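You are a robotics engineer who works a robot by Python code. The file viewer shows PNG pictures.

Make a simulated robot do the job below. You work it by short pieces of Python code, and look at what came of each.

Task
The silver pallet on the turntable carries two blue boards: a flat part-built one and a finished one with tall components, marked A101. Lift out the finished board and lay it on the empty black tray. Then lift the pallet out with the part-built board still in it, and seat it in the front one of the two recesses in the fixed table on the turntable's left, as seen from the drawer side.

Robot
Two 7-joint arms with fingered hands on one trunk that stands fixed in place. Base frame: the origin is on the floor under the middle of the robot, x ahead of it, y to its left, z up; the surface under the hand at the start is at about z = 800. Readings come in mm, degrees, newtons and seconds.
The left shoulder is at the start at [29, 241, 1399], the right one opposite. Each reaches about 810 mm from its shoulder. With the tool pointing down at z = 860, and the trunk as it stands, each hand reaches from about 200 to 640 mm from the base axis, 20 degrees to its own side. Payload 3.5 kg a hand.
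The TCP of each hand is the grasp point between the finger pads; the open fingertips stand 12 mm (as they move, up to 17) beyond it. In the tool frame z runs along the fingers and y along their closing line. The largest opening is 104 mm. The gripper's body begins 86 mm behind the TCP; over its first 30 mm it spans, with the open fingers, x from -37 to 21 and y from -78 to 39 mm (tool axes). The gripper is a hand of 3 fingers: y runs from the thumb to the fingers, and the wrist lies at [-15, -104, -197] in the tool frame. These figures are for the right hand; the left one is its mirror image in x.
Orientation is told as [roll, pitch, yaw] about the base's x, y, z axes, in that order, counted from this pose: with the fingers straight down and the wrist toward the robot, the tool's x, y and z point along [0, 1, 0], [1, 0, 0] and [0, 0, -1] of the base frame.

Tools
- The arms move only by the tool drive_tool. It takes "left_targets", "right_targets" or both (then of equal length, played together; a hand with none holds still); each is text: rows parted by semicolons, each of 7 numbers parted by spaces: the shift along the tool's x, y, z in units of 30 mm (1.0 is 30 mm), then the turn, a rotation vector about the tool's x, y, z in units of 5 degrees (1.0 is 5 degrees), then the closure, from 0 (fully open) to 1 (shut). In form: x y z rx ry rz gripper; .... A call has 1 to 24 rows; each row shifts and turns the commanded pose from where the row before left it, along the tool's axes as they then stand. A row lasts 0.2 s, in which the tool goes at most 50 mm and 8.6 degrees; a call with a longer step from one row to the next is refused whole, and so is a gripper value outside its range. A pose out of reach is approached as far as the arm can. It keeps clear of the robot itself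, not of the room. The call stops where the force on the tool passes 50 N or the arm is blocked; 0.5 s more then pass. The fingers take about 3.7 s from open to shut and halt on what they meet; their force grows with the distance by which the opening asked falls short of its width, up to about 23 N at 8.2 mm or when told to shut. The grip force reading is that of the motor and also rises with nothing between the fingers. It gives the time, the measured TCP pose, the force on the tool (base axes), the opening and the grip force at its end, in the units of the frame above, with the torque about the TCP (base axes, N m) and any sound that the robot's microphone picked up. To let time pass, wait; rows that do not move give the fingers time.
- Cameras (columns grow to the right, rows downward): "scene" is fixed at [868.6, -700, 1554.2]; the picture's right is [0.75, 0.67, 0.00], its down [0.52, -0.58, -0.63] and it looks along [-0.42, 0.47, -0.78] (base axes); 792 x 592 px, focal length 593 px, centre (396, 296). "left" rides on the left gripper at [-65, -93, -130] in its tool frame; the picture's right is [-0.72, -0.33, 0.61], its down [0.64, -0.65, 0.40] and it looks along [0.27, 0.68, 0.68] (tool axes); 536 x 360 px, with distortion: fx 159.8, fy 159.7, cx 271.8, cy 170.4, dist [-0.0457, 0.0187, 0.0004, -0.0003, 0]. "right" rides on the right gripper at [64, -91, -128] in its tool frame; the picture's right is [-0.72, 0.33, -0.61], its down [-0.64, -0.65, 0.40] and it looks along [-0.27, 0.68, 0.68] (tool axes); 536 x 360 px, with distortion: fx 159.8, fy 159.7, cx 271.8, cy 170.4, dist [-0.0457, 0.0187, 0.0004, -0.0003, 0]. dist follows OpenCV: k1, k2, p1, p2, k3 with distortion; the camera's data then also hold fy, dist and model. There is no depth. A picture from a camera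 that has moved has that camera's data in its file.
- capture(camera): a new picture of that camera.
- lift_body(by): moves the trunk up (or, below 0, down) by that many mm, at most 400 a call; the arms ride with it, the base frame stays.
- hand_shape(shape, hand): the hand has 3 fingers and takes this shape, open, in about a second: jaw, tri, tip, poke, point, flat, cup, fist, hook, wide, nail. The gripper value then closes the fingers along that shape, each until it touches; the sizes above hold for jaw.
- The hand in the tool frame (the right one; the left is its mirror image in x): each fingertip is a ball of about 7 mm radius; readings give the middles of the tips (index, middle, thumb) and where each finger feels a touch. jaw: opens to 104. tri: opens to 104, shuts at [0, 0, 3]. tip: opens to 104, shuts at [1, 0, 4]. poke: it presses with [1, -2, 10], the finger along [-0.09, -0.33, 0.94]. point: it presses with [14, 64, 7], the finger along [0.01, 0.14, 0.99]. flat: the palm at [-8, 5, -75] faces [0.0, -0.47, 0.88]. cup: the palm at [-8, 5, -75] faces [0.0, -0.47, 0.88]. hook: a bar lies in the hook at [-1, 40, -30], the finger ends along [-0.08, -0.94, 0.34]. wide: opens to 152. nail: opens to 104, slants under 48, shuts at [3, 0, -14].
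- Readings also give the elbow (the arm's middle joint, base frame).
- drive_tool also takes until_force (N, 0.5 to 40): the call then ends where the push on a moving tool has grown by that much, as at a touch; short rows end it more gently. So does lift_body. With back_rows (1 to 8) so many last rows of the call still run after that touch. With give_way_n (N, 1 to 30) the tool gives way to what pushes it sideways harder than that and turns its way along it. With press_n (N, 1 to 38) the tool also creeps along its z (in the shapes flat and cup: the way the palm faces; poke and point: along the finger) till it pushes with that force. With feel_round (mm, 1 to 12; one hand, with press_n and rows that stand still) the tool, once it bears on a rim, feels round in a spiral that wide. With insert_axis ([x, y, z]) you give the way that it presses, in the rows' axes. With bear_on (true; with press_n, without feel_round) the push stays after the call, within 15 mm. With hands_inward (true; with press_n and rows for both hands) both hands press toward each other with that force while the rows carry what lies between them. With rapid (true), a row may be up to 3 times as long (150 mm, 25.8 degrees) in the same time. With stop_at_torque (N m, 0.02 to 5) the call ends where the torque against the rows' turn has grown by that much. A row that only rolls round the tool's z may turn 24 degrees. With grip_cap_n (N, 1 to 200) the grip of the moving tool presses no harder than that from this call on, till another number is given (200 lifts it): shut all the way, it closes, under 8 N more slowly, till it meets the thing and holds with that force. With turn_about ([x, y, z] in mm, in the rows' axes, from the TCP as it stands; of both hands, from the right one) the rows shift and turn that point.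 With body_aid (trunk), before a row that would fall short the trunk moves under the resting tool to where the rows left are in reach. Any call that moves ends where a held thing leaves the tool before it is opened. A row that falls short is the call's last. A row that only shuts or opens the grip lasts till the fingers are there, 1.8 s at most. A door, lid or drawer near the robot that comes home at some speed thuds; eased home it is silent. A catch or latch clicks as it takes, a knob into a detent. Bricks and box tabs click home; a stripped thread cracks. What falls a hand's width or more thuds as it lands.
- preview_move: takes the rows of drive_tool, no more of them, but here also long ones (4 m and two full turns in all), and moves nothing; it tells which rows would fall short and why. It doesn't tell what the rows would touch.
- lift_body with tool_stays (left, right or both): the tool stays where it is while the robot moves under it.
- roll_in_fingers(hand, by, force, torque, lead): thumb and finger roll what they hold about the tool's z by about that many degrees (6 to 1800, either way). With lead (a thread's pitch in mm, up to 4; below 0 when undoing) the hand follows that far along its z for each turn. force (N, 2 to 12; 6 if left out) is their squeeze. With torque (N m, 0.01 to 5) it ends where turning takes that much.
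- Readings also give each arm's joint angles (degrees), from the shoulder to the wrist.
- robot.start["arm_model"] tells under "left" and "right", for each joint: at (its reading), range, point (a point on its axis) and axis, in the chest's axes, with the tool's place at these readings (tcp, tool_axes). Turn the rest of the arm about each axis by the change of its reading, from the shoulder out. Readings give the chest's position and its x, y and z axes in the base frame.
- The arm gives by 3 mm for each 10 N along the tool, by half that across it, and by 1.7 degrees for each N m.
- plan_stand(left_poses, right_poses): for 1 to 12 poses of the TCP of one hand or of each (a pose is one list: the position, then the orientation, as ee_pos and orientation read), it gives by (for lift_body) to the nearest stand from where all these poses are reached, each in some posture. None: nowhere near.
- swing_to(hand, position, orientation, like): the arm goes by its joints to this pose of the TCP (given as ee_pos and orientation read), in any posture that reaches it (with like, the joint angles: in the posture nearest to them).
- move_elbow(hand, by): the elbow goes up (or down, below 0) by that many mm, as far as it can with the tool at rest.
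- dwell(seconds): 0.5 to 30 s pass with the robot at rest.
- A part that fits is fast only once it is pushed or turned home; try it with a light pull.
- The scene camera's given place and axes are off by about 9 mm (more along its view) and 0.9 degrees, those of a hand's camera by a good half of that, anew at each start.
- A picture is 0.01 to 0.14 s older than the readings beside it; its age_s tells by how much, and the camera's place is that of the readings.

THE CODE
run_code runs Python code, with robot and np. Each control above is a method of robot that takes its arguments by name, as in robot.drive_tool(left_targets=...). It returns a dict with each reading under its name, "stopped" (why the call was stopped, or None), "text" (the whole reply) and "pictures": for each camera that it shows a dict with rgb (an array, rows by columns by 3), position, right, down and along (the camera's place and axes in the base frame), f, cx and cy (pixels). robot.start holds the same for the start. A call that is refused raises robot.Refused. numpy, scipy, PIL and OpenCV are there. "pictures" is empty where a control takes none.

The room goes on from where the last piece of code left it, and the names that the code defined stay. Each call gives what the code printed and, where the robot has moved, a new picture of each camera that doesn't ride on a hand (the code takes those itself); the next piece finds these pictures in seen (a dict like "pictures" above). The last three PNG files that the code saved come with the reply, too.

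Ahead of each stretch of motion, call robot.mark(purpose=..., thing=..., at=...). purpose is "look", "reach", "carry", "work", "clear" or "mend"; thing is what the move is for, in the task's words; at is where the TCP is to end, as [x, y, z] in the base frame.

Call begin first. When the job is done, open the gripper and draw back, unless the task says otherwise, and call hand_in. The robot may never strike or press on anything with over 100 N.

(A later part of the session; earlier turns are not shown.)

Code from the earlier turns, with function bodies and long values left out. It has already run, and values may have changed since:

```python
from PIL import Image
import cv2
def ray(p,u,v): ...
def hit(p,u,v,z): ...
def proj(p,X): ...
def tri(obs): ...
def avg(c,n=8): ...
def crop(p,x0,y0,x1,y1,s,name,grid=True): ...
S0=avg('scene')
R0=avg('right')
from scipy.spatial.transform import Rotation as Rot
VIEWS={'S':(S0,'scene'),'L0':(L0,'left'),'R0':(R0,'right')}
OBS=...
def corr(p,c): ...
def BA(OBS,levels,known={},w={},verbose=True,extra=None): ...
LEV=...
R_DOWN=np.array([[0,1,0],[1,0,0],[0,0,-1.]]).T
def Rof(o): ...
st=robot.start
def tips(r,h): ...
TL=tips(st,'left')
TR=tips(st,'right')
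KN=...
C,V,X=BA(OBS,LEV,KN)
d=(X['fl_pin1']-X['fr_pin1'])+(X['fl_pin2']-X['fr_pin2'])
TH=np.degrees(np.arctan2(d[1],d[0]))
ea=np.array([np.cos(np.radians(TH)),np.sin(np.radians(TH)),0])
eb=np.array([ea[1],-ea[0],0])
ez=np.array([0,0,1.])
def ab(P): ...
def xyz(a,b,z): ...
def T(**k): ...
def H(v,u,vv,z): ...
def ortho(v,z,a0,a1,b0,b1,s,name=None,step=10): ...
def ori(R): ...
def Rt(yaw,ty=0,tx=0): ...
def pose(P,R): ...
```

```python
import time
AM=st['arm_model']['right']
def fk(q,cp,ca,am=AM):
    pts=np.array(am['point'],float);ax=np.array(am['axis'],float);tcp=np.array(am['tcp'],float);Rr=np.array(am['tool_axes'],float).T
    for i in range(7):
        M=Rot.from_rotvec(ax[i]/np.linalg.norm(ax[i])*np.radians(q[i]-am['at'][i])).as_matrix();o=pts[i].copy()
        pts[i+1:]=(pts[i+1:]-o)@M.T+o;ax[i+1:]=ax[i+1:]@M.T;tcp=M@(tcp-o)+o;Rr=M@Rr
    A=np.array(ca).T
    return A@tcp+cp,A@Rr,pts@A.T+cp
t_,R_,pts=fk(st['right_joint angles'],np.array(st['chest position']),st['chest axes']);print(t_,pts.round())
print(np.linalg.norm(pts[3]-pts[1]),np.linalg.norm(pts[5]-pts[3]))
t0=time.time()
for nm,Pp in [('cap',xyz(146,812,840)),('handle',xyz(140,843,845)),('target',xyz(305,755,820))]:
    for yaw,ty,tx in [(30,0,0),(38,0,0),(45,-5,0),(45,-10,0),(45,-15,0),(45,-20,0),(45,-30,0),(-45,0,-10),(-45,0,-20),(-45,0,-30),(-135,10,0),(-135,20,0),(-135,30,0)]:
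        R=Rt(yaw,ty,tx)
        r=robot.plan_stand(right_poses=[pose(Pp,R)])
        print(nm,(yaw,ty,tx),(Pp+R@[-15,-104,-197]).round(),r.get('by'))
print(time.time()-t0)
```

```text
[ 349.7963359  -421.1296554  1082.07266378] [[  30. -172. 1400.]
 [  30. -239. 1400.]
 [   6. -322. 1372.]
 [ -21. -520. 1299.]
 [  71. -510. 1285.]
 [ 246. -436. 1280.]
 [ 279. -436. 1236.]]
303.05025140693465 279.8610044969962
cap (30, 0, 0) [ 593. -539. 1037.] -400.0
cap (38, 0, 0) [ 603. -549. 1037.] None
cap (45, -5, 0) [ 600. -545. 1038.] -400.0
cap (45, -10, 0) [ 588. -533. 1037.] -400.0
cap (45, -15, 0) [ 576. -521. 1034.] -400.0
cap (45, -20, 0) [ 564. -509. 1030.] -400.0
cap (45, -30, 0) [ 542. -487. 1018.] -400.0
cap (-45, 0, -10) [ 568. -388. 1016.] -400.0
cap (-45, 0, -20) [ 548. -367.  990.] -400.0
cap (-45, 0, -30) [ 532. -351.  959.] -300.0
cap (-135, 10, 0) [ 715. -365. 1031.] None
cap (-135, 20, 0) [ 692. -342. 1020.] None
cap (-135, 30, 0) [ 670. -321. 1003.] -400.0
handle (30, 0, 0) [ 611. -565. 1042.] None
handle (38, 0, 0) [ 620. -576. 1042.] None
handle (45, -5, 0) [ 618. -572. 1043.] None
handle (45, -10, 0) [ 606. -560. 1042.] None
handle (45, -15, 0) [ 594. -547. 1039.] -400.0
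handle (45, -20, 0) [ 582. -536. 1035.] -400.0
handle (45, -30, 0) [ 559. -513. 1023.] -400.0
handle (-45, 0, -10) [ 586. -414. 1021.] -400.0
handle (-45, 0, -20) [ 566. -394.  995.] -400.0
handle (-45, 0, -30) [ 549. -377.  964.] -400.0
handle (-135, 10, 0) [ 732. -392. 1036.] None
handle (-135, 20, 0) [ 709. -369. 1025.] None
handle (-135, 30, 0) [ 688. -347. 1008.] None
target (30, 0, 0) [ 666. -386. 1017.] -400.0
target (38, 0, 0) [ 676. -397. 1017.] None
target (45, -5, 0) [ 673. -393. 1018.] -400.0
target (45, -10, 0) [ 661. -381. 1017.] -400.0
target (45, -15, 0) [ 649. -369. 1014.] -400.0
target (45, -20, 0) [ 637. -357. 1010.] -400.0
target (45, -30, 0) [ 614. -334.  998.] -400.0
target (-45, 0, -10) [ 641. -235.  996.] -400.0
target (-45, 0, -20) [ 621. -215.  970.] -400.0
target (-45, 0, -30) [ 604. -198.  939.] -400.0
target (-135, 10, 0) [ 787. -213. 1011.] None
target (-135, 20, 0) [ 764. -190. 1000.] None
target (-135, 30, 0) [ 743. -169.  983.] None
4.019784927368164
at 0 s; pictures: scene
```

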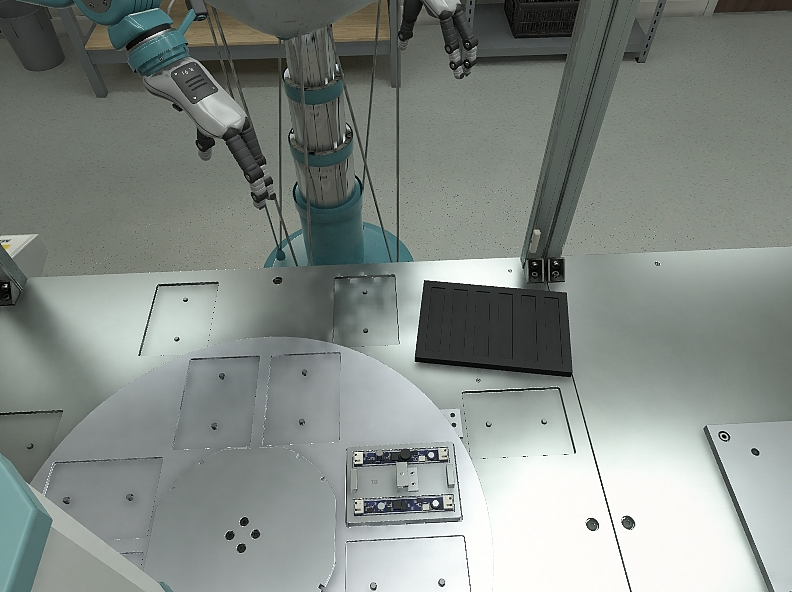

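```python
def row(P0,R0_,P1,R1,g):
    return np.r_[R0_.T@(np.asarray(P1)-P0)/30, np.degrees(Rot.from_matrix(R0_.T@R1).as_rotvec())/5, g]
def txt(rows): return '; '.join(' '.join('%.4f'%x for x in r) for r in rows)
P0=np.array(st['right_ee_pos']);Rs=Rof(st['right_orientation'])
for Pp,R in [(xyz(140,843,845),Rt(45)),(xyz(146,812,840),Rt(45)),(xyz(305,755,820),Rt(45))]:
    print(robot.preview_move(right_targets=txt([row(P0,Rs,Pp,R,0)]))['text'])
for z in [1200,1100,1000,900,800,700]:
    out=[]
    for x in range(680,900,15):
        out.append((x,robot.plan_stand(right_poses=[pose([x,-226,z],Rt(0))]).get('by')))
    print(z,out)
```

```text
right hand would fall short: row 1 (row 1: the arm is stretched; short by 176.0 mm and 19.0 degrees; no clear posture reaches the last pose from here; with body_aid the robot looks for a place from which the rows are in reach)
right fingertips at the last pose, as now bent (base frame): [[731.0, -454.0, 843.0], [744.0, -465.0, 842.0], [653.0, -541.0, 844.0]]
right hand would fall short: row 1 (row 1: the arm is stretched; short by 157.0 mm and 17.0 degrees; the last pose is in reach with the trunk moved by -350.0 mm; with body_aid the robot looks for a place from which the rows are in reach)
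right fingertips at the last pose, as now bent (base frame): [[714.0, -428.0, 838.0], [726.0, -439.0, 837.0], [635.0, -515.0, 839.0]]
right hand would fall short: row 1 (row 1: the arm is stretched; short by 192.0 mm and 17.0 degrees; the last pose is in reach with the trunk moved by -400.0 mm; with body_aid the robot looks for a place from which the rows are in reach)
right fingertips at the last pose, as now bent (base frame): [[786.0, -275.0, 818.0], [799.0, -287.0, 817.0], [708.0, -362.0, 819.0]]
1200 [(680, -100.0), (695, None), (710, None), (725, None), (740, None), (755, None), (770, None), (785, None), (800, None), (815, None), (830, None), (845, None), (860, None), (875, None), (890, None)]
1100 [(680, -200.0), (695, -200.0), (710, -200.0), (725, None), (740, None), (755, None), (770, None), (785, None), (800, None), (815, None), (830, None), (845, None), (860, None), (875, None), (890, None)]
1000 [(680, -400.0), (695, -400.0), (710, -400.0), (725, -400.0), (740, -400.0), (755, -400.0), (770, None), (785, None), (800, None), (815, None), (830, None), (845, None), (860, None), (875, None), (890, None)]
900 [(680, -400.0), (695, -400.0), (710, -400.0), (725, -400.0), (740, -400.0), (755, -400.0), (770, -400.0), (785, -400.0), (800, None), (815, None), (830, None), (845, None), (860, None), (875, None), (890, None)]
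800 [(680, -400.0), (695, -400.0), (710, -400.0), (725, -400.0), (740, -400.0), (755, -400.0), (770, -400.0), (785, -400.0), (800, -400.0), (815, None), (830, None), (845, None), (860, None), (875, None), (890, None)]
700 [(680, -400.0), (695, -400.0), (710, -400.0), (725, -400.0), (740, -400.0), (755, -400.0), (770, -400.0), (785, -400.0), (800, None), (815, None), (830, None), (845, None), (860, None), (875, None), (890, None)]
at 0 s; pictures: scene
```

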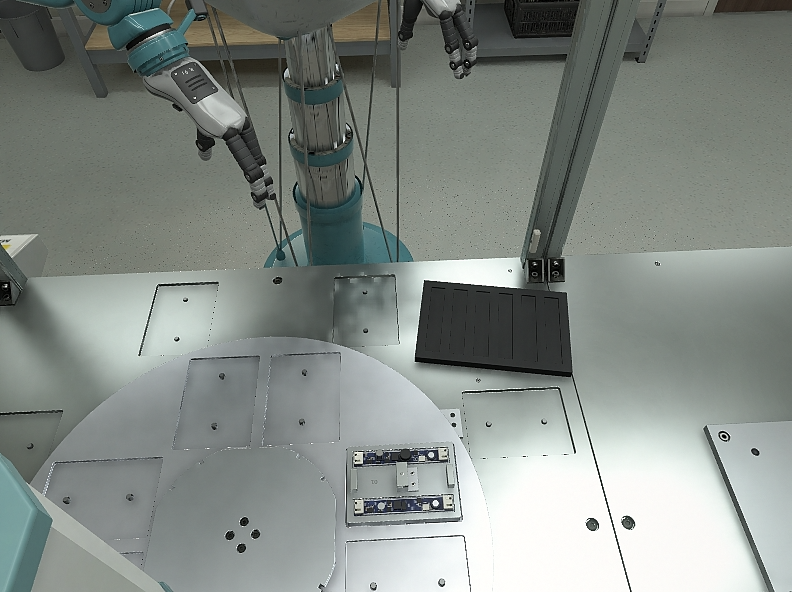

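```python
crop(R0,380,60,536,200,7,'a.png')
crop(S0,0,430,200,592,5,'b.png')
for s in [(0,456),(52,518),(28,592),(30,486),(160,582)]:
    for r in [(500,112),(512,108),(535,140)]:
        print(s,r,T(S=s,R0=r))
def path(P0,R0_,g0,wps,vmax=35,wmax=7,ease=True):
    # wps: list of (P,R,g); smooth rows along a polyline/spline
    from scipy.interpolate import PchipInterpolator
    from scipy.spatial.transform import Slerp
    Ps=np.array([P0]+[w[0] for w in wps],float);Rs_=Rot.from_matrix([R0_]+[w[1] for w in wps]);gs=[g0]+[w[2] for w in wps]
    seg=[max(np.linalg.norm(Ps[i+1]-Ps[i])/vmax,np.degrees((Rs_[i].inv()*Rs_[i+1]).magnitude())/wmax,1e-3) for i in range(len(wps))]
    s=np.r_[0,np.cumsum(seg)];L=s[-1]
    if ease:
        n=max(2,int(np.ceil(L+1.4)));v=np.minimum(1,np.minimum(np.arange(1,n+1),np.arange(n,0,-1))/2.6)
        while L/v.sum()*v.max()>1.0001:
            n+=1;v=np.minimum(1,np.minimum(np.arange(1,n+1),np.arange(n,0,-1))/2.6)
    else: n=max(1,int(np.ceil(L)));v=np.ones(n)
    t=np.clip(np.cumsum(v)/v.sum()*L,0,L)
    Pt=PchipInterpolator(s,Ps)(t);Rt_=Slerp(s,Rs_)(t).as_matrix();gt=np.interp(t,s,gs)
    rows=[];p,r=Ps[0],R0_
    for i in range(n): rows.append(row(p,r,Pt[i],Rt_[i],gt[i]));p,r=Pt[i],Rt_[i]
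    return rows
YG=TH-90
rows=path(P0,Rs,0,[([561,-475,955],Rt(YG),0.5)],vmax=30)
print(len(rows),robot.preview_move(right_targets=txt(rows))['text'])
```

```text
(0, 456) (500, 112) (array([  -4.5, 1029.9, 1351. ]), [[34.9, 6.0], [9.0, 1.2]])
(0, 456) (512, 108) (array([  -1.7, 1034.2, 1362.5]), [[23.0, 4.3], [6.2, 0.6]])
(0, 456) (535, 140) (array([ -54.9, 1010.3, 1332.4]), [[-52.9, -15.6], [-20.5, -3.0]])
(52, 518) (500, 112) (array([   7.1, 1049.9, 1348.9]), [[1.0, 0.1], [0.2, 0.0]])
(52, 518) (512, 108) (array([   9.7, 1053.5, 1361.1]), [[-11.8, -1.1], [-2.6, -0.5]])
(52, 518) (535, 140) (array([ -41.6, 1034.4, 1331.8]), [[-94.8, -19.8], [-30.0, -6.4]])
(28, 592) (500, 112) (array([  10.1, 1074.5, 1354.1]), [[2.6, 0.1], [0.5, 0.1]])
(28, 592) (512, 108) (array([  12.6, 1077.1, 1366.5]), [[-12.3, -0.6], [-2.4, -0.4]])
(28, 592) (535, 140) (array([ -40.1, 1062.9, 1337.5]), [[-110.1, -17.7], [-29.5, -6.4]])
(30, 486) (500, 112) (array([   1.5, 1039.1, 1349.2]), [[16.1, 2.0], [3.8, 0.7]])
(30, 486) (512, 108) (array([   4.3, 1043.2, 1361.1]), [[3.9, 0.5], [1.0, 0.1]])
(30, 486) (535, 140) (array([ -47.8, 1021.6, 1331.3]), [[-74.8, -18.7], [-26.2, -4.8]])
(160, 582) (500, 112) (array([  28. , 1071.7, 1347.4]), [[-60.7, 2.2], [-10.1, -4.1]])
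(160, 582) (512, 108) (array([  29.8, 1074.7, 1360.7]), [[-74.7, 2.0], [-12.7, -4.5]])
(160, 582) (535, 140) (array([ -17.2, 1060.4, 1334.5]), [[-167.5, -16.8], [-39.4, -14.1]])
11 every row is in reach
right fingertips at the last pose, as now bent (base frame): [[607.0, -512.0, 953.0], [596.0, -524.0, 952.0], [521.0, -433.0, 953.0]]
at 0 s; pictures: scene, a.png, b.png
```

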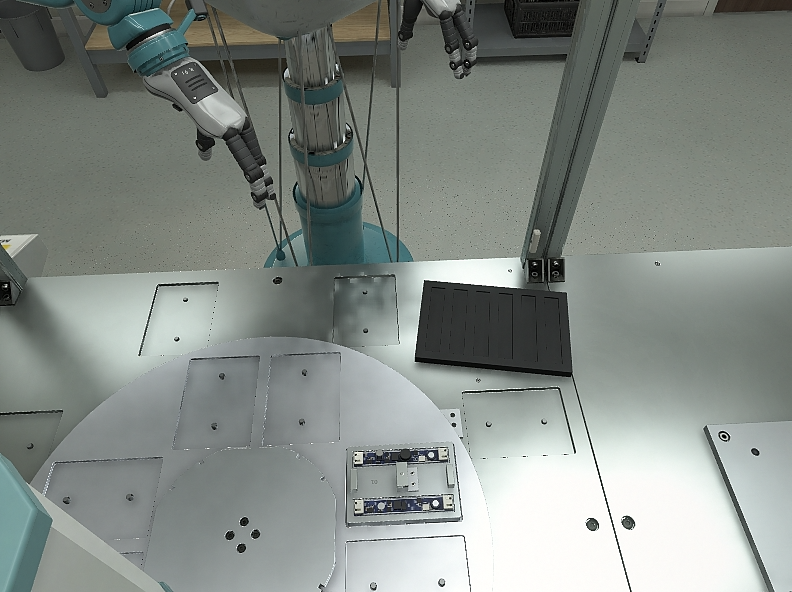

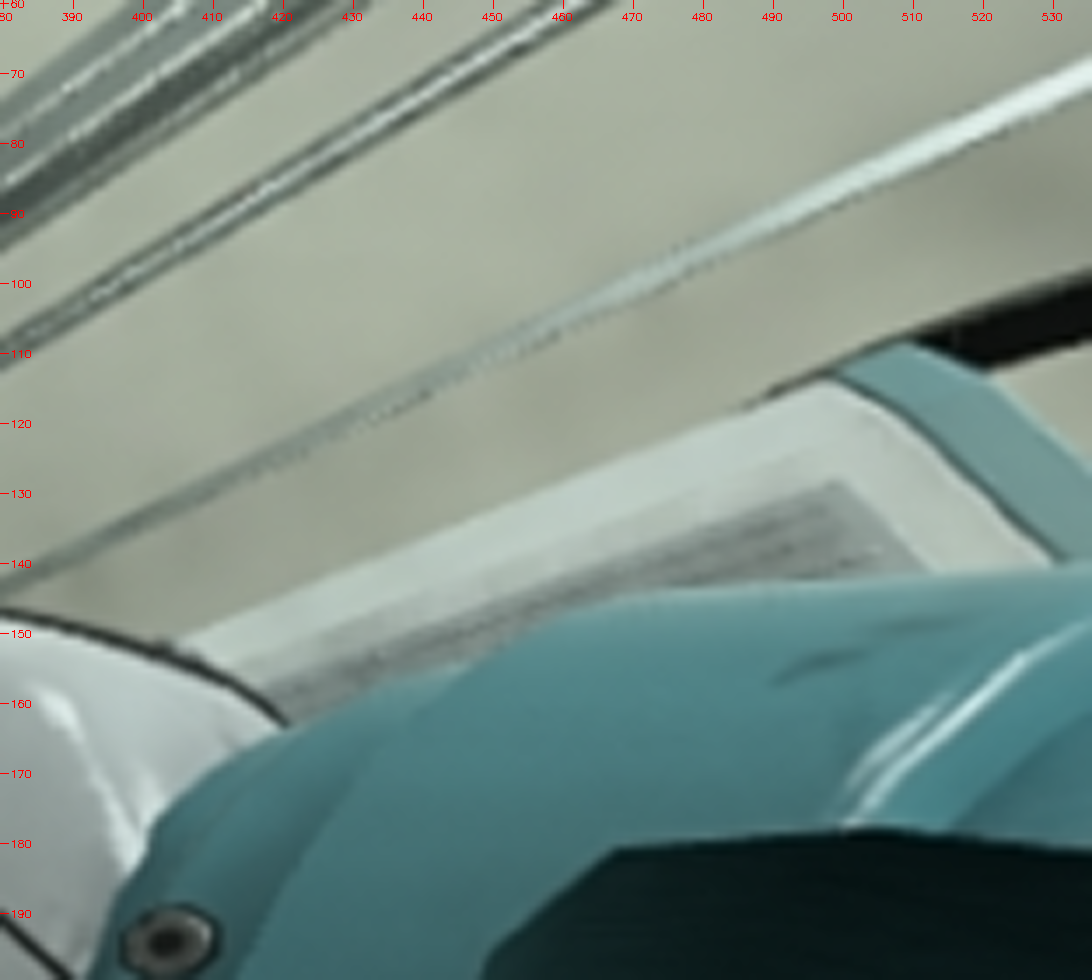

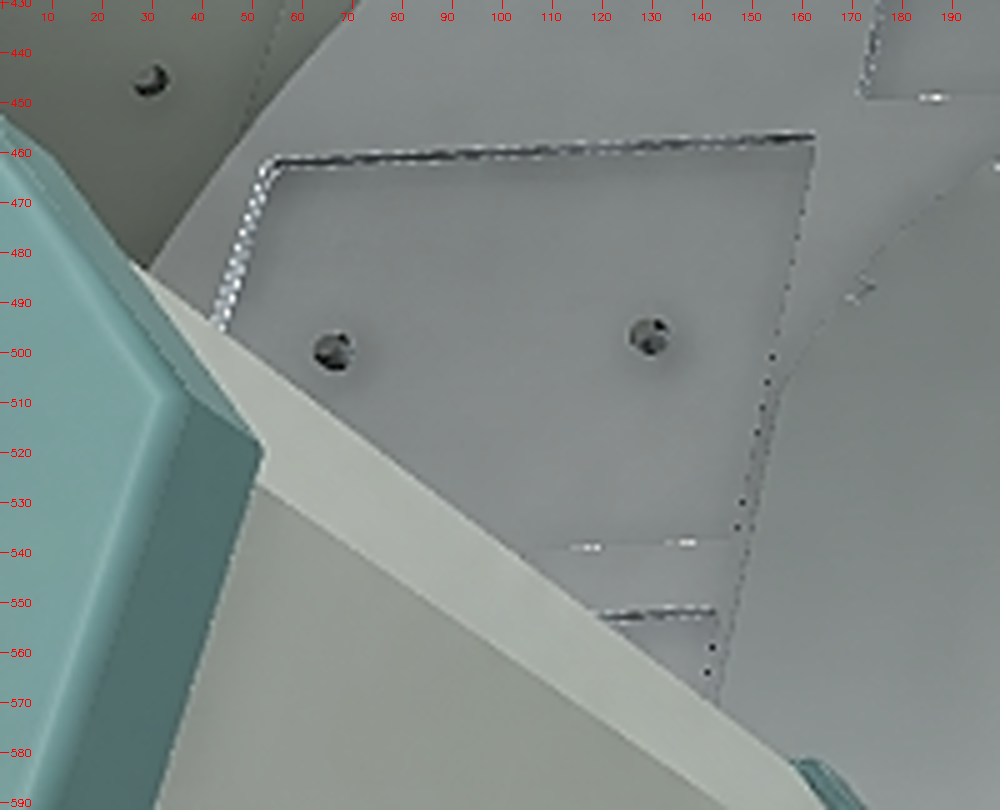

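```python
def show(r):
    print('stopped:',r['stopped'])
    print('ab',ab(r['right_ee_pos']).round(1),'pos',r['right_ee_pos'],'ori',r['right_orientation'],'F',r['right_contact_force'],'T',r['right_wrist_torque'],'w',r['right_grip_width'],'gf',r['right_grasp_force'])
    print('tips',r['right_fingertips'],[ab(t).round(1).tolist() for t in tips(r,'right')])
    print('q',r['right_joint angles'],'elbow',r['right_elbow'],'chest',r['chest position'])
    for k in r:
        if k not in st and k!='pictures': print(k,r[k])
cmd={'P':P0.copy(),'R':Rs.copy(),'g':0.0}
def go(wps,vmax=30,wmax=7,ease=True,extra=0,**kw):
    rows=path(cmd['P'],cmd['R'],cmd['g'],wps,vmax,wmax,ease)
    rows+= [np.r_[np.zeros(6),wps[-1][2]]]*extra
    r=robot.drive_tool(right_targets=txt(rows),**kw)
    cmd.update(P=np.array(wps[-1][0],float),R=wps[-1][1],g=wps[-1][2])
    if r['stopped']: cmd.update(P=np.array(r['right_ee_pos']),R=Rof(r['right_orientation']))
    show(r); return r
robot.mark(purpose='reach',thing='finished board A101',at=[float(x) for x in xyz(112.4,812,843)])
r=go([([561,-475,955],Rt(YG),0.5)])
R1=avg('right');S1=avg('scene');r1=r
Image.fromarray(R1['rgb']).resize((1608,1080),Image.LANCZOS).save('a.png')
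```

```text
stopped: None
ab [ 65.  734.  955.4] pos [563.2, -475.2, 955.4] ori [0.2, -0.2, -44.9] F [0.1, 0.0, 0.0] T [-0.01, -0.01, 0.04] w 47.8 gf 0.1
tips [[5.8, 29.5, 4.2], [-11.3, 32.5, 4.3], [0.5, -29.1, 4.1]] [[71.0, 763.5, 951.3], [53.9, 766.6, 951.2], [65.4, 704.9, 951.2]]
q [37.0, 31.2, -22.8, 55.3, 9.2, -59.5, 52.9] elbow [203.9, -385.0, 1200.0] chest [9.5, 1.3, 1400.5]
right joints allow a turn about the tool's z of [40.0, -60.0]
at 3 s; pictures: scene, a.png
```

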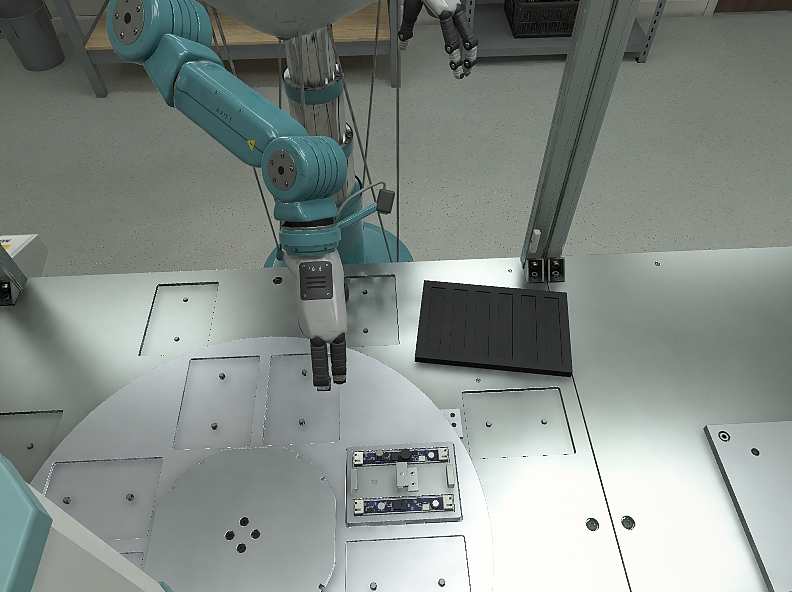

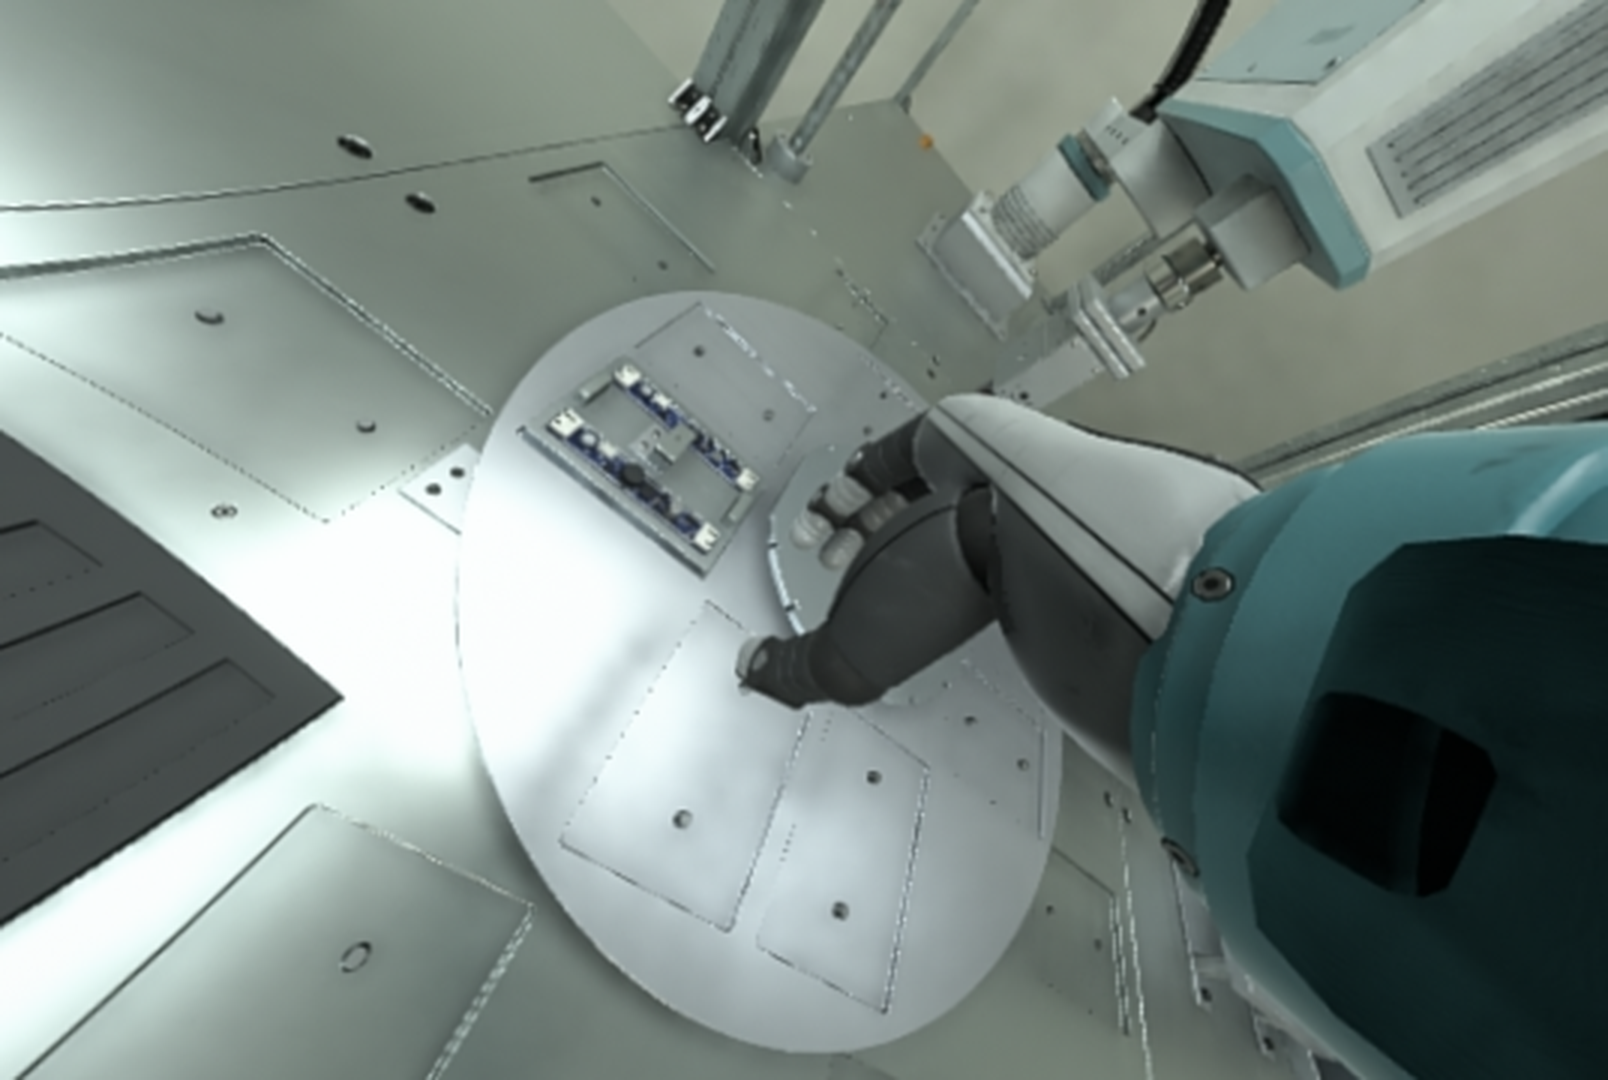

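```python
crop(R1,165,105,265,200,12,'a.png')
crop(R1,50,35,190,185,8,'b.png')
crop(R1,95,215,305,335,7,'c.png')
VIEWS['R1']=(R1,'right');V['R1']=corr(R1,C['right'])
for n in X: print(n,proj(V['R1'],X[n]).round(1))
print(proj(V['R1'],tips(r1,'right')))
```

```text
fl_pin1 [-61.9 537.3]
fl_pin2 [118.5 319.8]
t_pin_in [121.6 142.5]
t_pin_out [ 69.5 105.9]
br1 [144.5 163.8]
br2 [152.3 158.1]
sa [140.   67.9]
sb [118.3  48.9]
tt1 [227.5 273.8]
tt2 [248.8 229.8]
fs [109.6 681.9]
fr_pin1 [278.6 526.6]
fr_pin2 [292.2 389.3]
tray_fr [-1325.5  1124.9]
tray_fl [-78151.2  -2440.8]
tray_bl [-155.6   56.3]
tray_br [112.9 232.4]
tt3 [233.2 117.2]
tt4 [256.3 138.7]
ss [-248452.7   53597.1]
[[268.22121241 179.2758222 ]
 [278.38031032 185.8537614 ]
 [252.58992114 221.64831643]]
at 3 s; pictures: a.png, b.png, c.png
```

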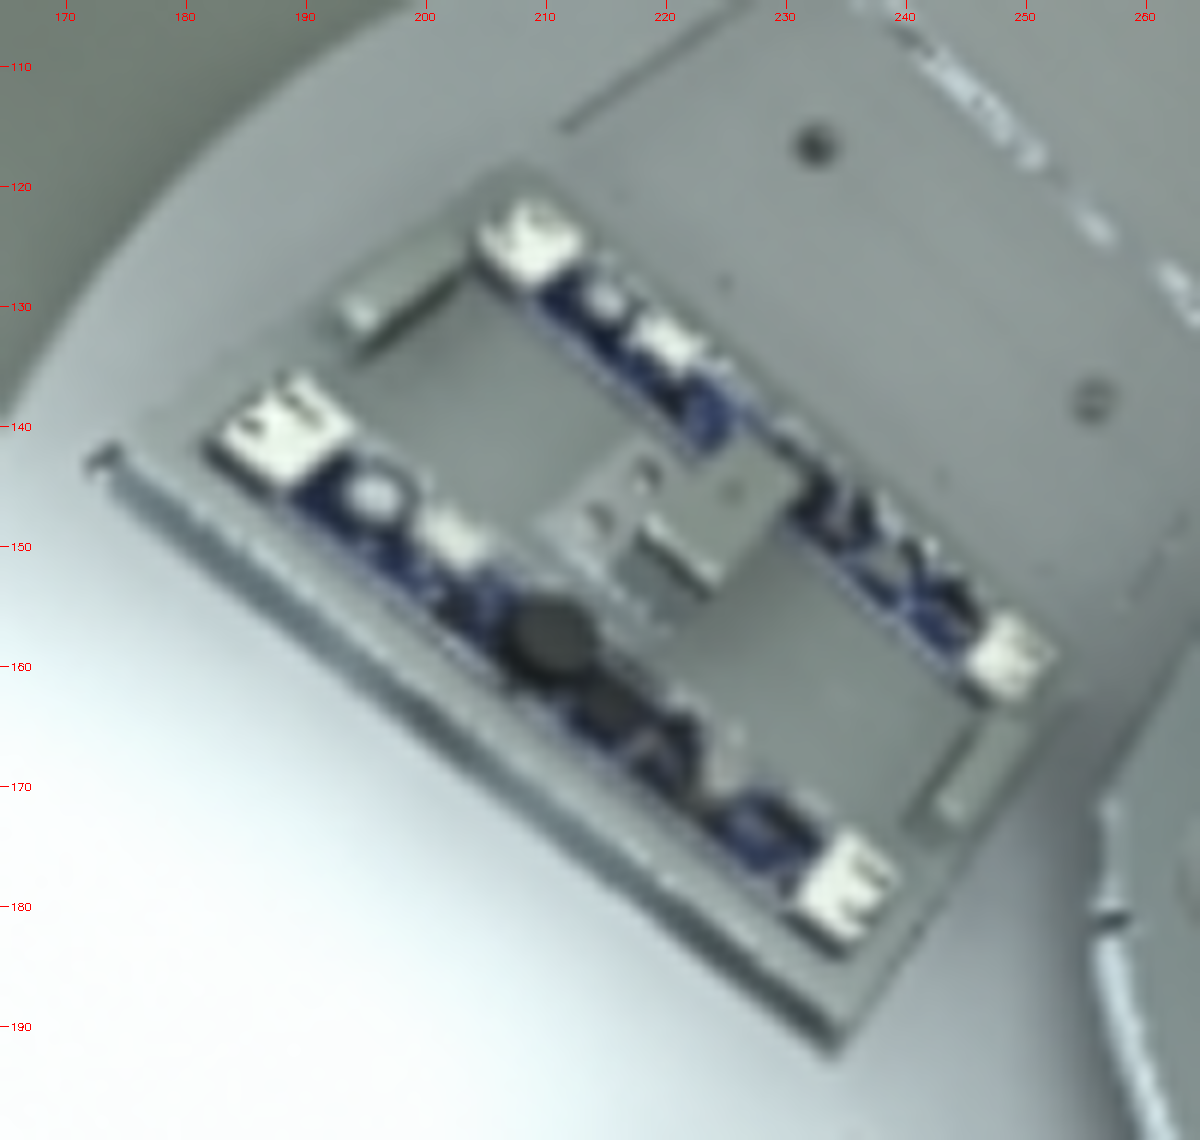

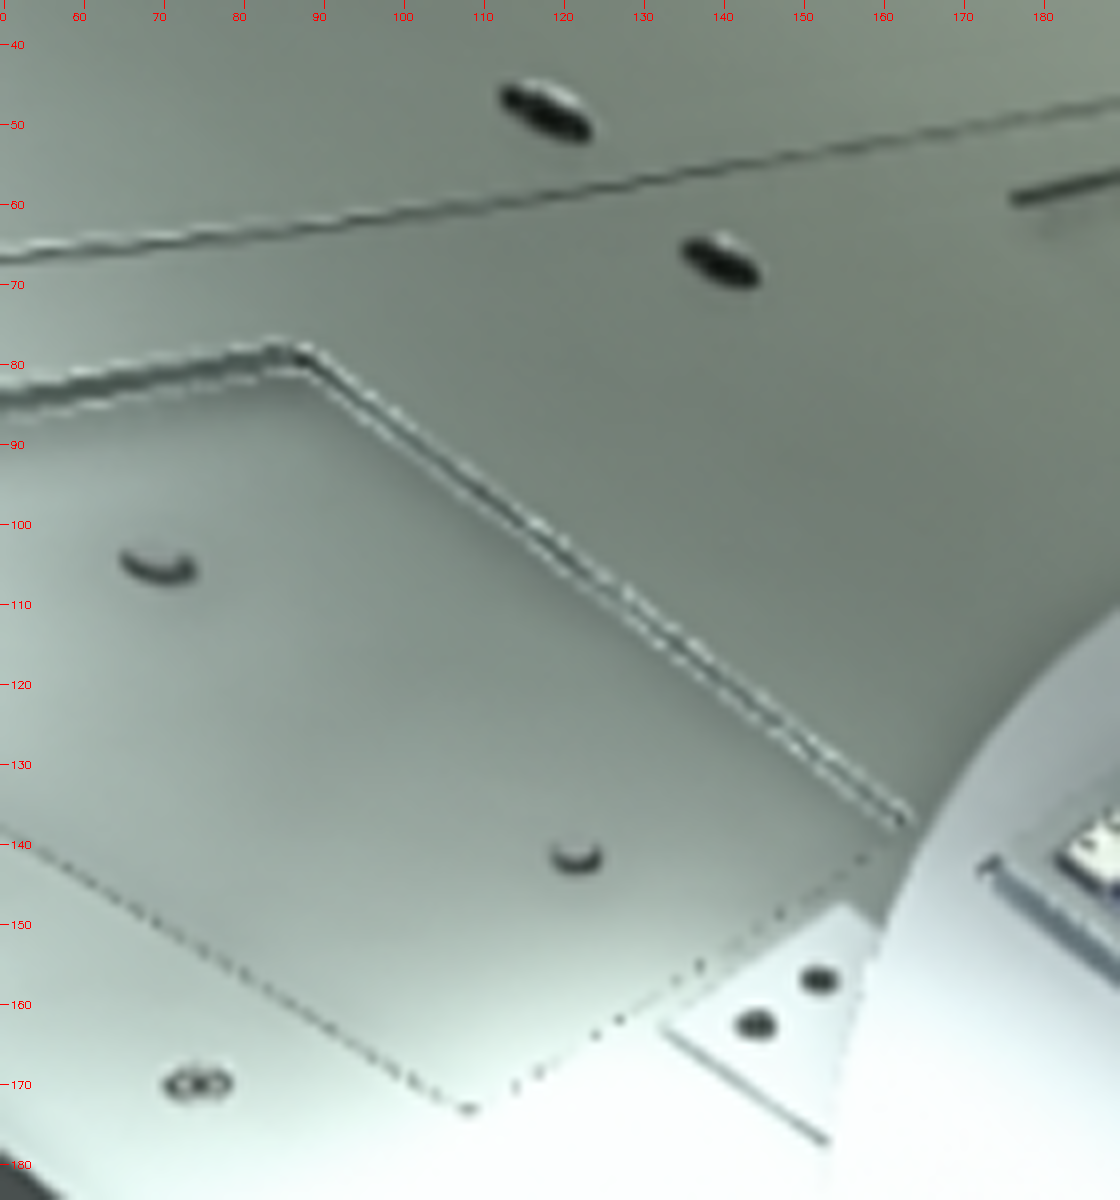

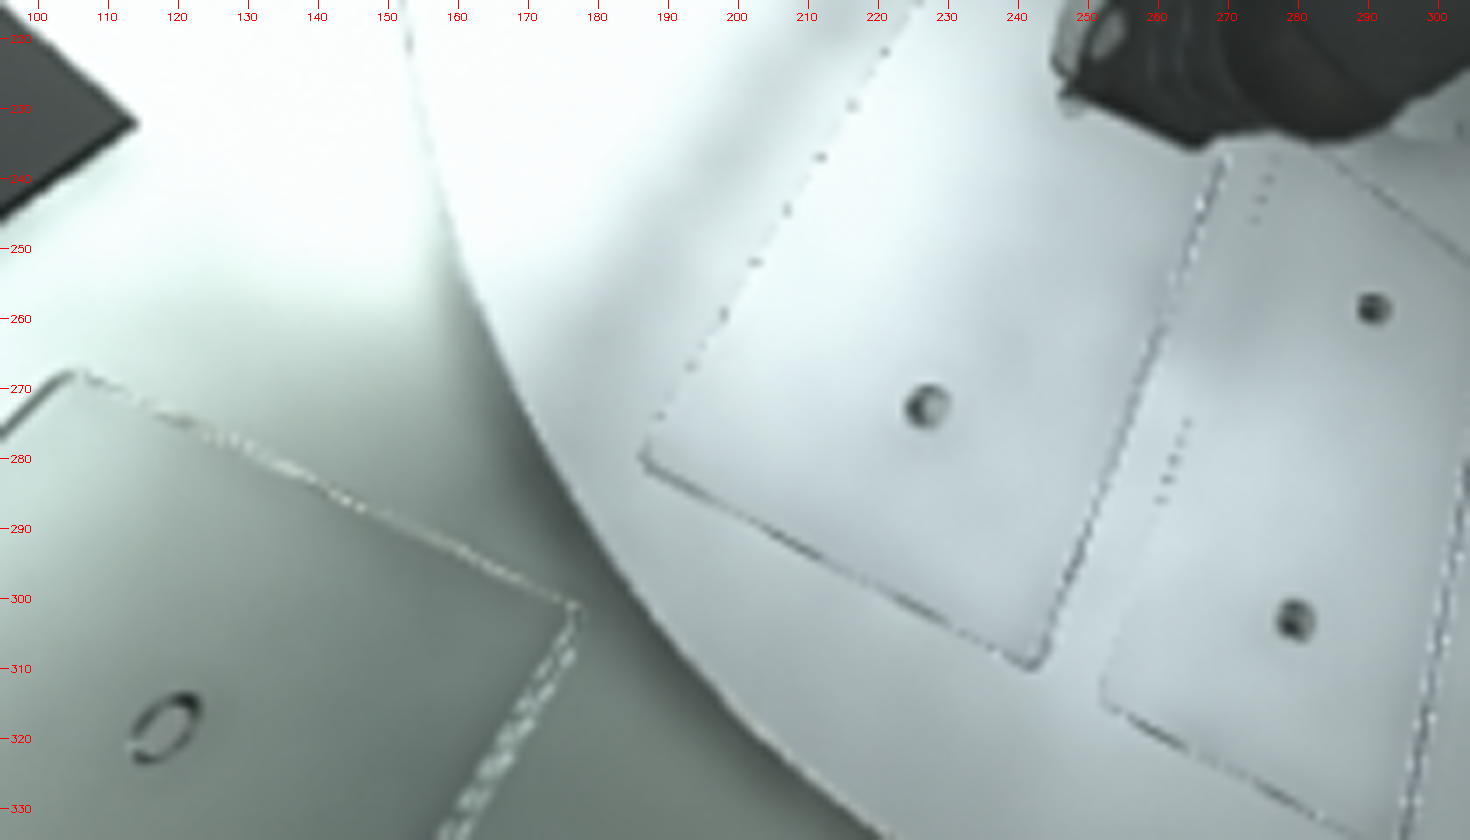

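```python
for n,uv in {'fl_pin2':(118.2,318.5),'t_pin_in':(121.6,141.4),'t_pin_out':(69.3,105),'br1':(144,162.6),'br2':(152,157),'sa':(139.7,66.9),'sb':(117.9,48.2),'tt1':(227.2,272.5),'tt3':(232.5,116.5),'tt4':(255.7,137.9),'tray_br':(113.3,231.3)}.items(): OBS[n]['R1']=uv
OBS['tt5']={'S':(221.6,375.8),'R1':(279.7,303)};OBS['tt6']={'S':(214,425.8),'R1':(290.9,258.5)}
OBS['ss2']={'S':(477.8,379.8),'R1':(74.3,170)}
OBS['rec_fr']={'S':(462,391.3),'R1':(108.3,173.3)};OBS['rec_bl']={'S':(575.3,453.3),'R1':(86.8,77)}
LEV=[['fl_pin1','fl_pin2','t_pin_in','t_pin_out','fr_pin1','fr_pin2'],['sa','sb','fs','ss','ss2','rec_fr','rec_bl'],['tt1','tt2','tt3','tt4','tt5','tt6'],['tray_fr','tray_fl','tray_bl','tray_br']]
T1=tips(r1,'right')
KN['R1i']=(T1[0],'R1',(268,177.7),1);KN['R1m']=(T1[1],'R1',(278.3,184.7),1)
C,V,X=BA(OBS,LEV,KN,w={k:.8 for k in LEV[3]},verbose=False)
print(C)
d=(X['fl_pin1']-X['fr_pin1'])+(X['fl_pin2']-X['fr_pin2']); print(np.degrees(np.arctan2(d[1],d[0])))
for n in X: print(n,ab(X[n]).round(1))
print('handle top',T(S=(401.7,473.2),L0=(397,27.3),R1=(225.7,145.3)))
print('big cap',T(S=(405.3,453),L0=(394,41),R1=(210.7,157.4)))
print('small cap',T(S=(379,452),R1=(225.5,167.3)))
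print('side block holes',T(S=(412,472.6),R1=(214.6,147.6)),T(S=(412.8,483.6),R1=(218.5,143.8)))
print('conn holes',T(S=(355.3,454.3),R1=(235.5,181)),T(S=(444.8,449.8),R1=(185.5,140)))
print('disc',T(S=(430.5,454.3),R1=(195.7,145.6)))
print('pal corner',T(S=(346.5,447.5),R1=(234.5,190.5)),T(S=(451.5,441.2),R1=(174,141.3)))
ortho('R1',830,50,220,770,910,7,'a.png');ortho('S',830,50,220,770,910,7,'b.png');
```

```text
{'scene': array([  3.05785433,   9.35317897, -13.23872255,  -0.72904717,
        -0.51737852,   0.02433541]), 'left': array([-5.11347263,  4.63440418, -8.85615893, -0.1432877 ,  0.1919719 ,
       -0.07028394]), 'right': array([ 5.05444693e+00,  2.23040423e+00, -1.60877280e+01, -1.03856607e-01,
       -2.21700363e-02,  1.15161650e-02])}
44.87903520527978
fl_pin1 [ 97.2 509.5 793.9]
fl_pin2 [ 97.1 587.  794.1]
t_pin_in [266.7 756.2 794.2]
t_pin_out [344.9 756.3 794. ]
br1 [216.8 745.4 805.3]
br2 [216.7 760.5 805.6]
sa [375.8 900.8 798.7]
sb [420.9 901.1 798.7]
tt1 [  8.9 674.6 819.6]
tt2 [  8.4 752.7 819.7]
fs [-48.4 480.6 798.6]
fr_pin1 [-197.9  509.8  794. ]
fr_pin2 [-197.9  587.8  794.1]
tray_fr [193.9 504.4 812.1]
tray_fl [420.9 543.4 812.1]
tray_bl [396.  690.  812.2]
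tray_br [170.1 651.3 812.1]
tt3 [180.2 963.  819.5]
tt4 [101.6 962.9 819.6]
ss [342.6 480.4 798.7]
tt5 [-109.7  674.8  819.5]
tt6 [-109.5  753.3  819.7]
ss2 [260.7 688.1 798.6]
rec_fr [235.3 706.  798.6]
rec_bl [376.8 808.  798.7]
handle top (array([141.2, 845.2, 852.1]), [[0.4, 0.2], [-0.1, -0.3], [-0.0, 0.6]])
big cap (array([146.9, 812.6, 837.3]), [[-0.1, 0.0], [-0.0, -0.0], [-0.0, -0.0]])
small cap (array([114.2, 812.3, 843.4]), [[0.6, -0.0], [0.3, 0.3]])
side block holes (array([154.4, 837.9, 835. ]), [[0.3, -0.0], [0.2, 0.1]]) (array([154.5, 852. , 834.7]), [[0.3, -0.0], [0.1, 0.1]])
conn holes (array([ 82.9, 809.4, 833.3]), [[0.1, 0.0], [0.1, 0.1]]) (array([198.5, 809.4, 834.2]), [[0.1, -0.0], [0.1, 0.1]])
disc (array([179.9, 814.3, 833.7]), [[0.4, -0.1], [0.2, 0.2]])
pal corner (array([ 71.7, 796.1, 825.3]), [[0.7, 0.1], [0.4, 0.3]]) (array([209.2, 795.8, 829.3]), [[0.3, -0.1], [0.2, 0.2]])
at 3 s; pictures: a.png, b.png
```

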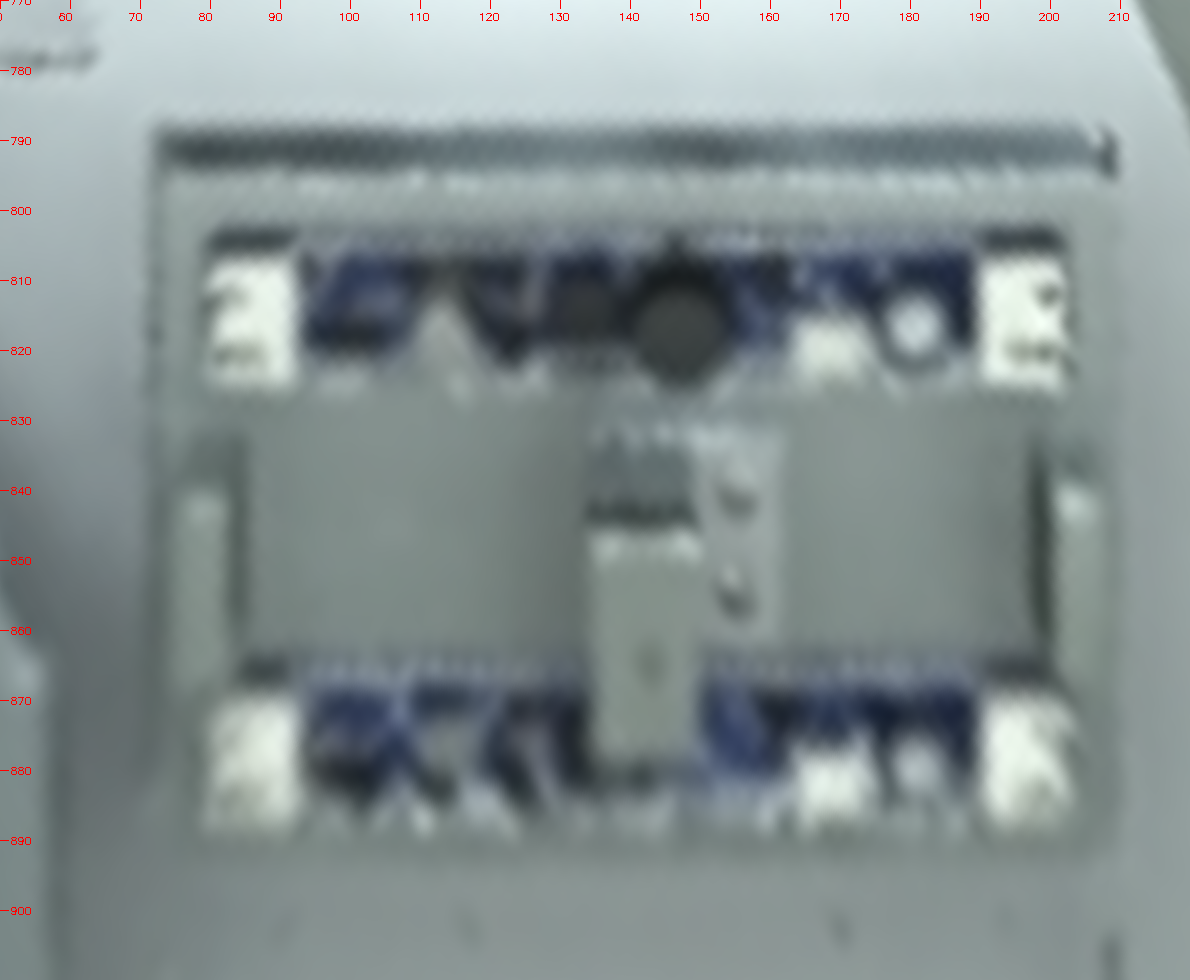

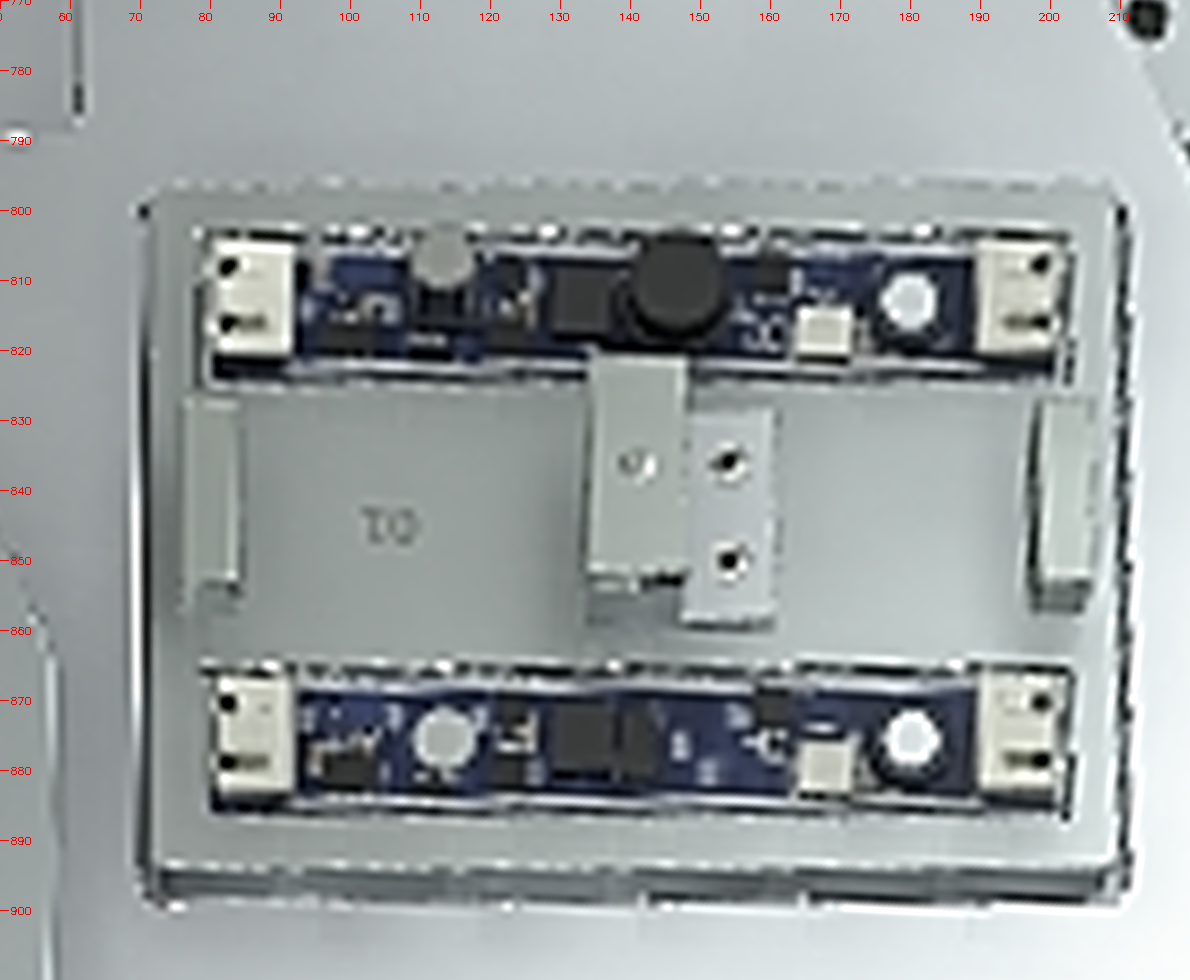

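```python
r=robot.lift_body(by=-390,tool_stays='right')
print(r['text'])
```

```text
clock: 9.0
left_ee_pos: [343.4, -41.6, 626.6]
left_orientation: [-0.1, 11.8, 0.0]
left_contact_force: [0.3, 0.4, -0.2]
left_wrist_torque: [0.03, 0.03, -0.01]
left_grip_width: 103.7
left_grasp_force: 0.2
left_shape: jaw
left_fingertips: [[-5.9, 57.7, 3.6], [10.9, 58.9, 4.1], [0.4, -58.8, 2.2]]
left_joint angles: [28.1, -1.5, -66.1, 119.4, -17.1, -112.8, 58.4]
left_elbow: [193.0, 205.4, 708.4]
right_ee_pos: [560.8, -474.6, 957.0]
right_orientation: [0.1, -0.3, -44.9]
right_contact_force: [0.4, 0.2, 0.7]
right_wrist_torque: [0.03, 0.0, 0.0]
right_grip_width: 51.1
right_grasp_force: 0.0
right_shape: jaw
right_fingertips: [[5.9, 33.1, 4.5], [-10.3, 32.9, 3.6], [0.1, -34.1, 2.7]]
right_joint angles: [87.6, 63.4, -30.1, 102.8, 47.3, -115.5, 55.1]
right_elbow: [286.6, -504.0, 970.9]
trunk travel left (down, up): [-104.0, 650.0]
chest position: [120.5, 1.0, 1009.9]
chest axes: [[0.9426, 0.0, -0.334], [0.0, 1.0, 0.0], [0.334, 0.0, 0.9426]]
at 9 s; pictures: scene
```

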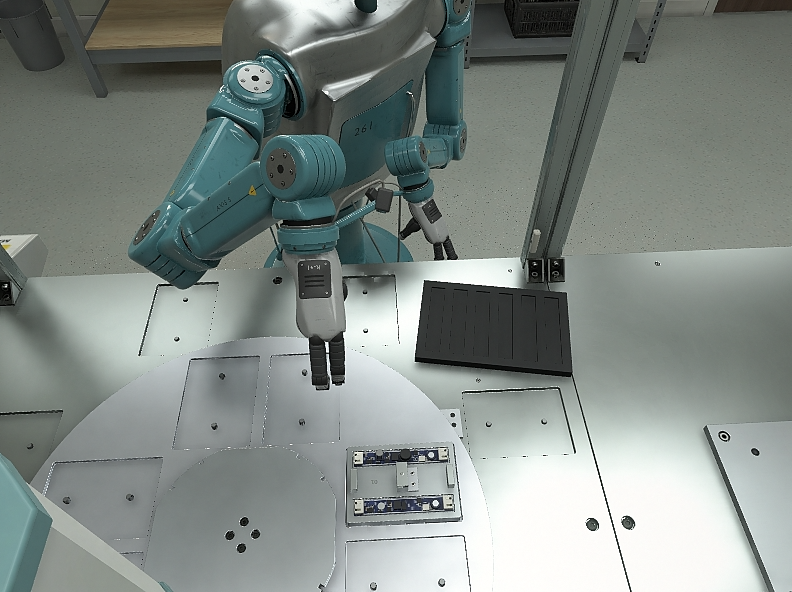

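```python
r=robot.hand_shape(shape='tip',hand='right');show(r)
def sync(r): cmd.update(P=np.array(r['right_ee_pos']),R=Rof(r['right_orientation']))
sync(r);cmd['g']=0
wp=[(xyz(108,805,890),Rt(YG),0.62),(xyz(112.8,812.3,866),Rt(YG),0.7)]
rows=path(cmd['P'],cmd['R'],0,wp,vmax=16)
print(len(rows),robot.preview_move(right_targets=txt(rows))['text'])
```

```text
stopped: None
ab [ 65.9 733.2 956.8] pos [563.2, -474.0, 956.8] ori [0.1, -0.2, -44.9] F [0.2, -0.3, 0.2] T [0.0, 0.01, -0.03] w 97.6 gf 0.1
tips [[-0.4, 59.6, 3.1], [-9.2, -4.3, -44.1], [-0.5, -58.3, 2.1]] [[65.8, 792.8, 953.9], [56.6, 728.8, 1000.9], [65.1, 674.9, 954.5]]
q [87.5, 63.4, -30.1, 102.8, 47.2, -115.4, 55.2] elbow [286.6, -504.0, 970.9] chest [120.7, 1.0, 1009.8]
10 every row is in reach
right fingertips at the last pose, as now bent (base frame): [[692.0, -539.0, 862.0], [643.0, -502.0, 910.0], [611.0, -456.0, 863.0]]
at 10 s; pictures: scene
```

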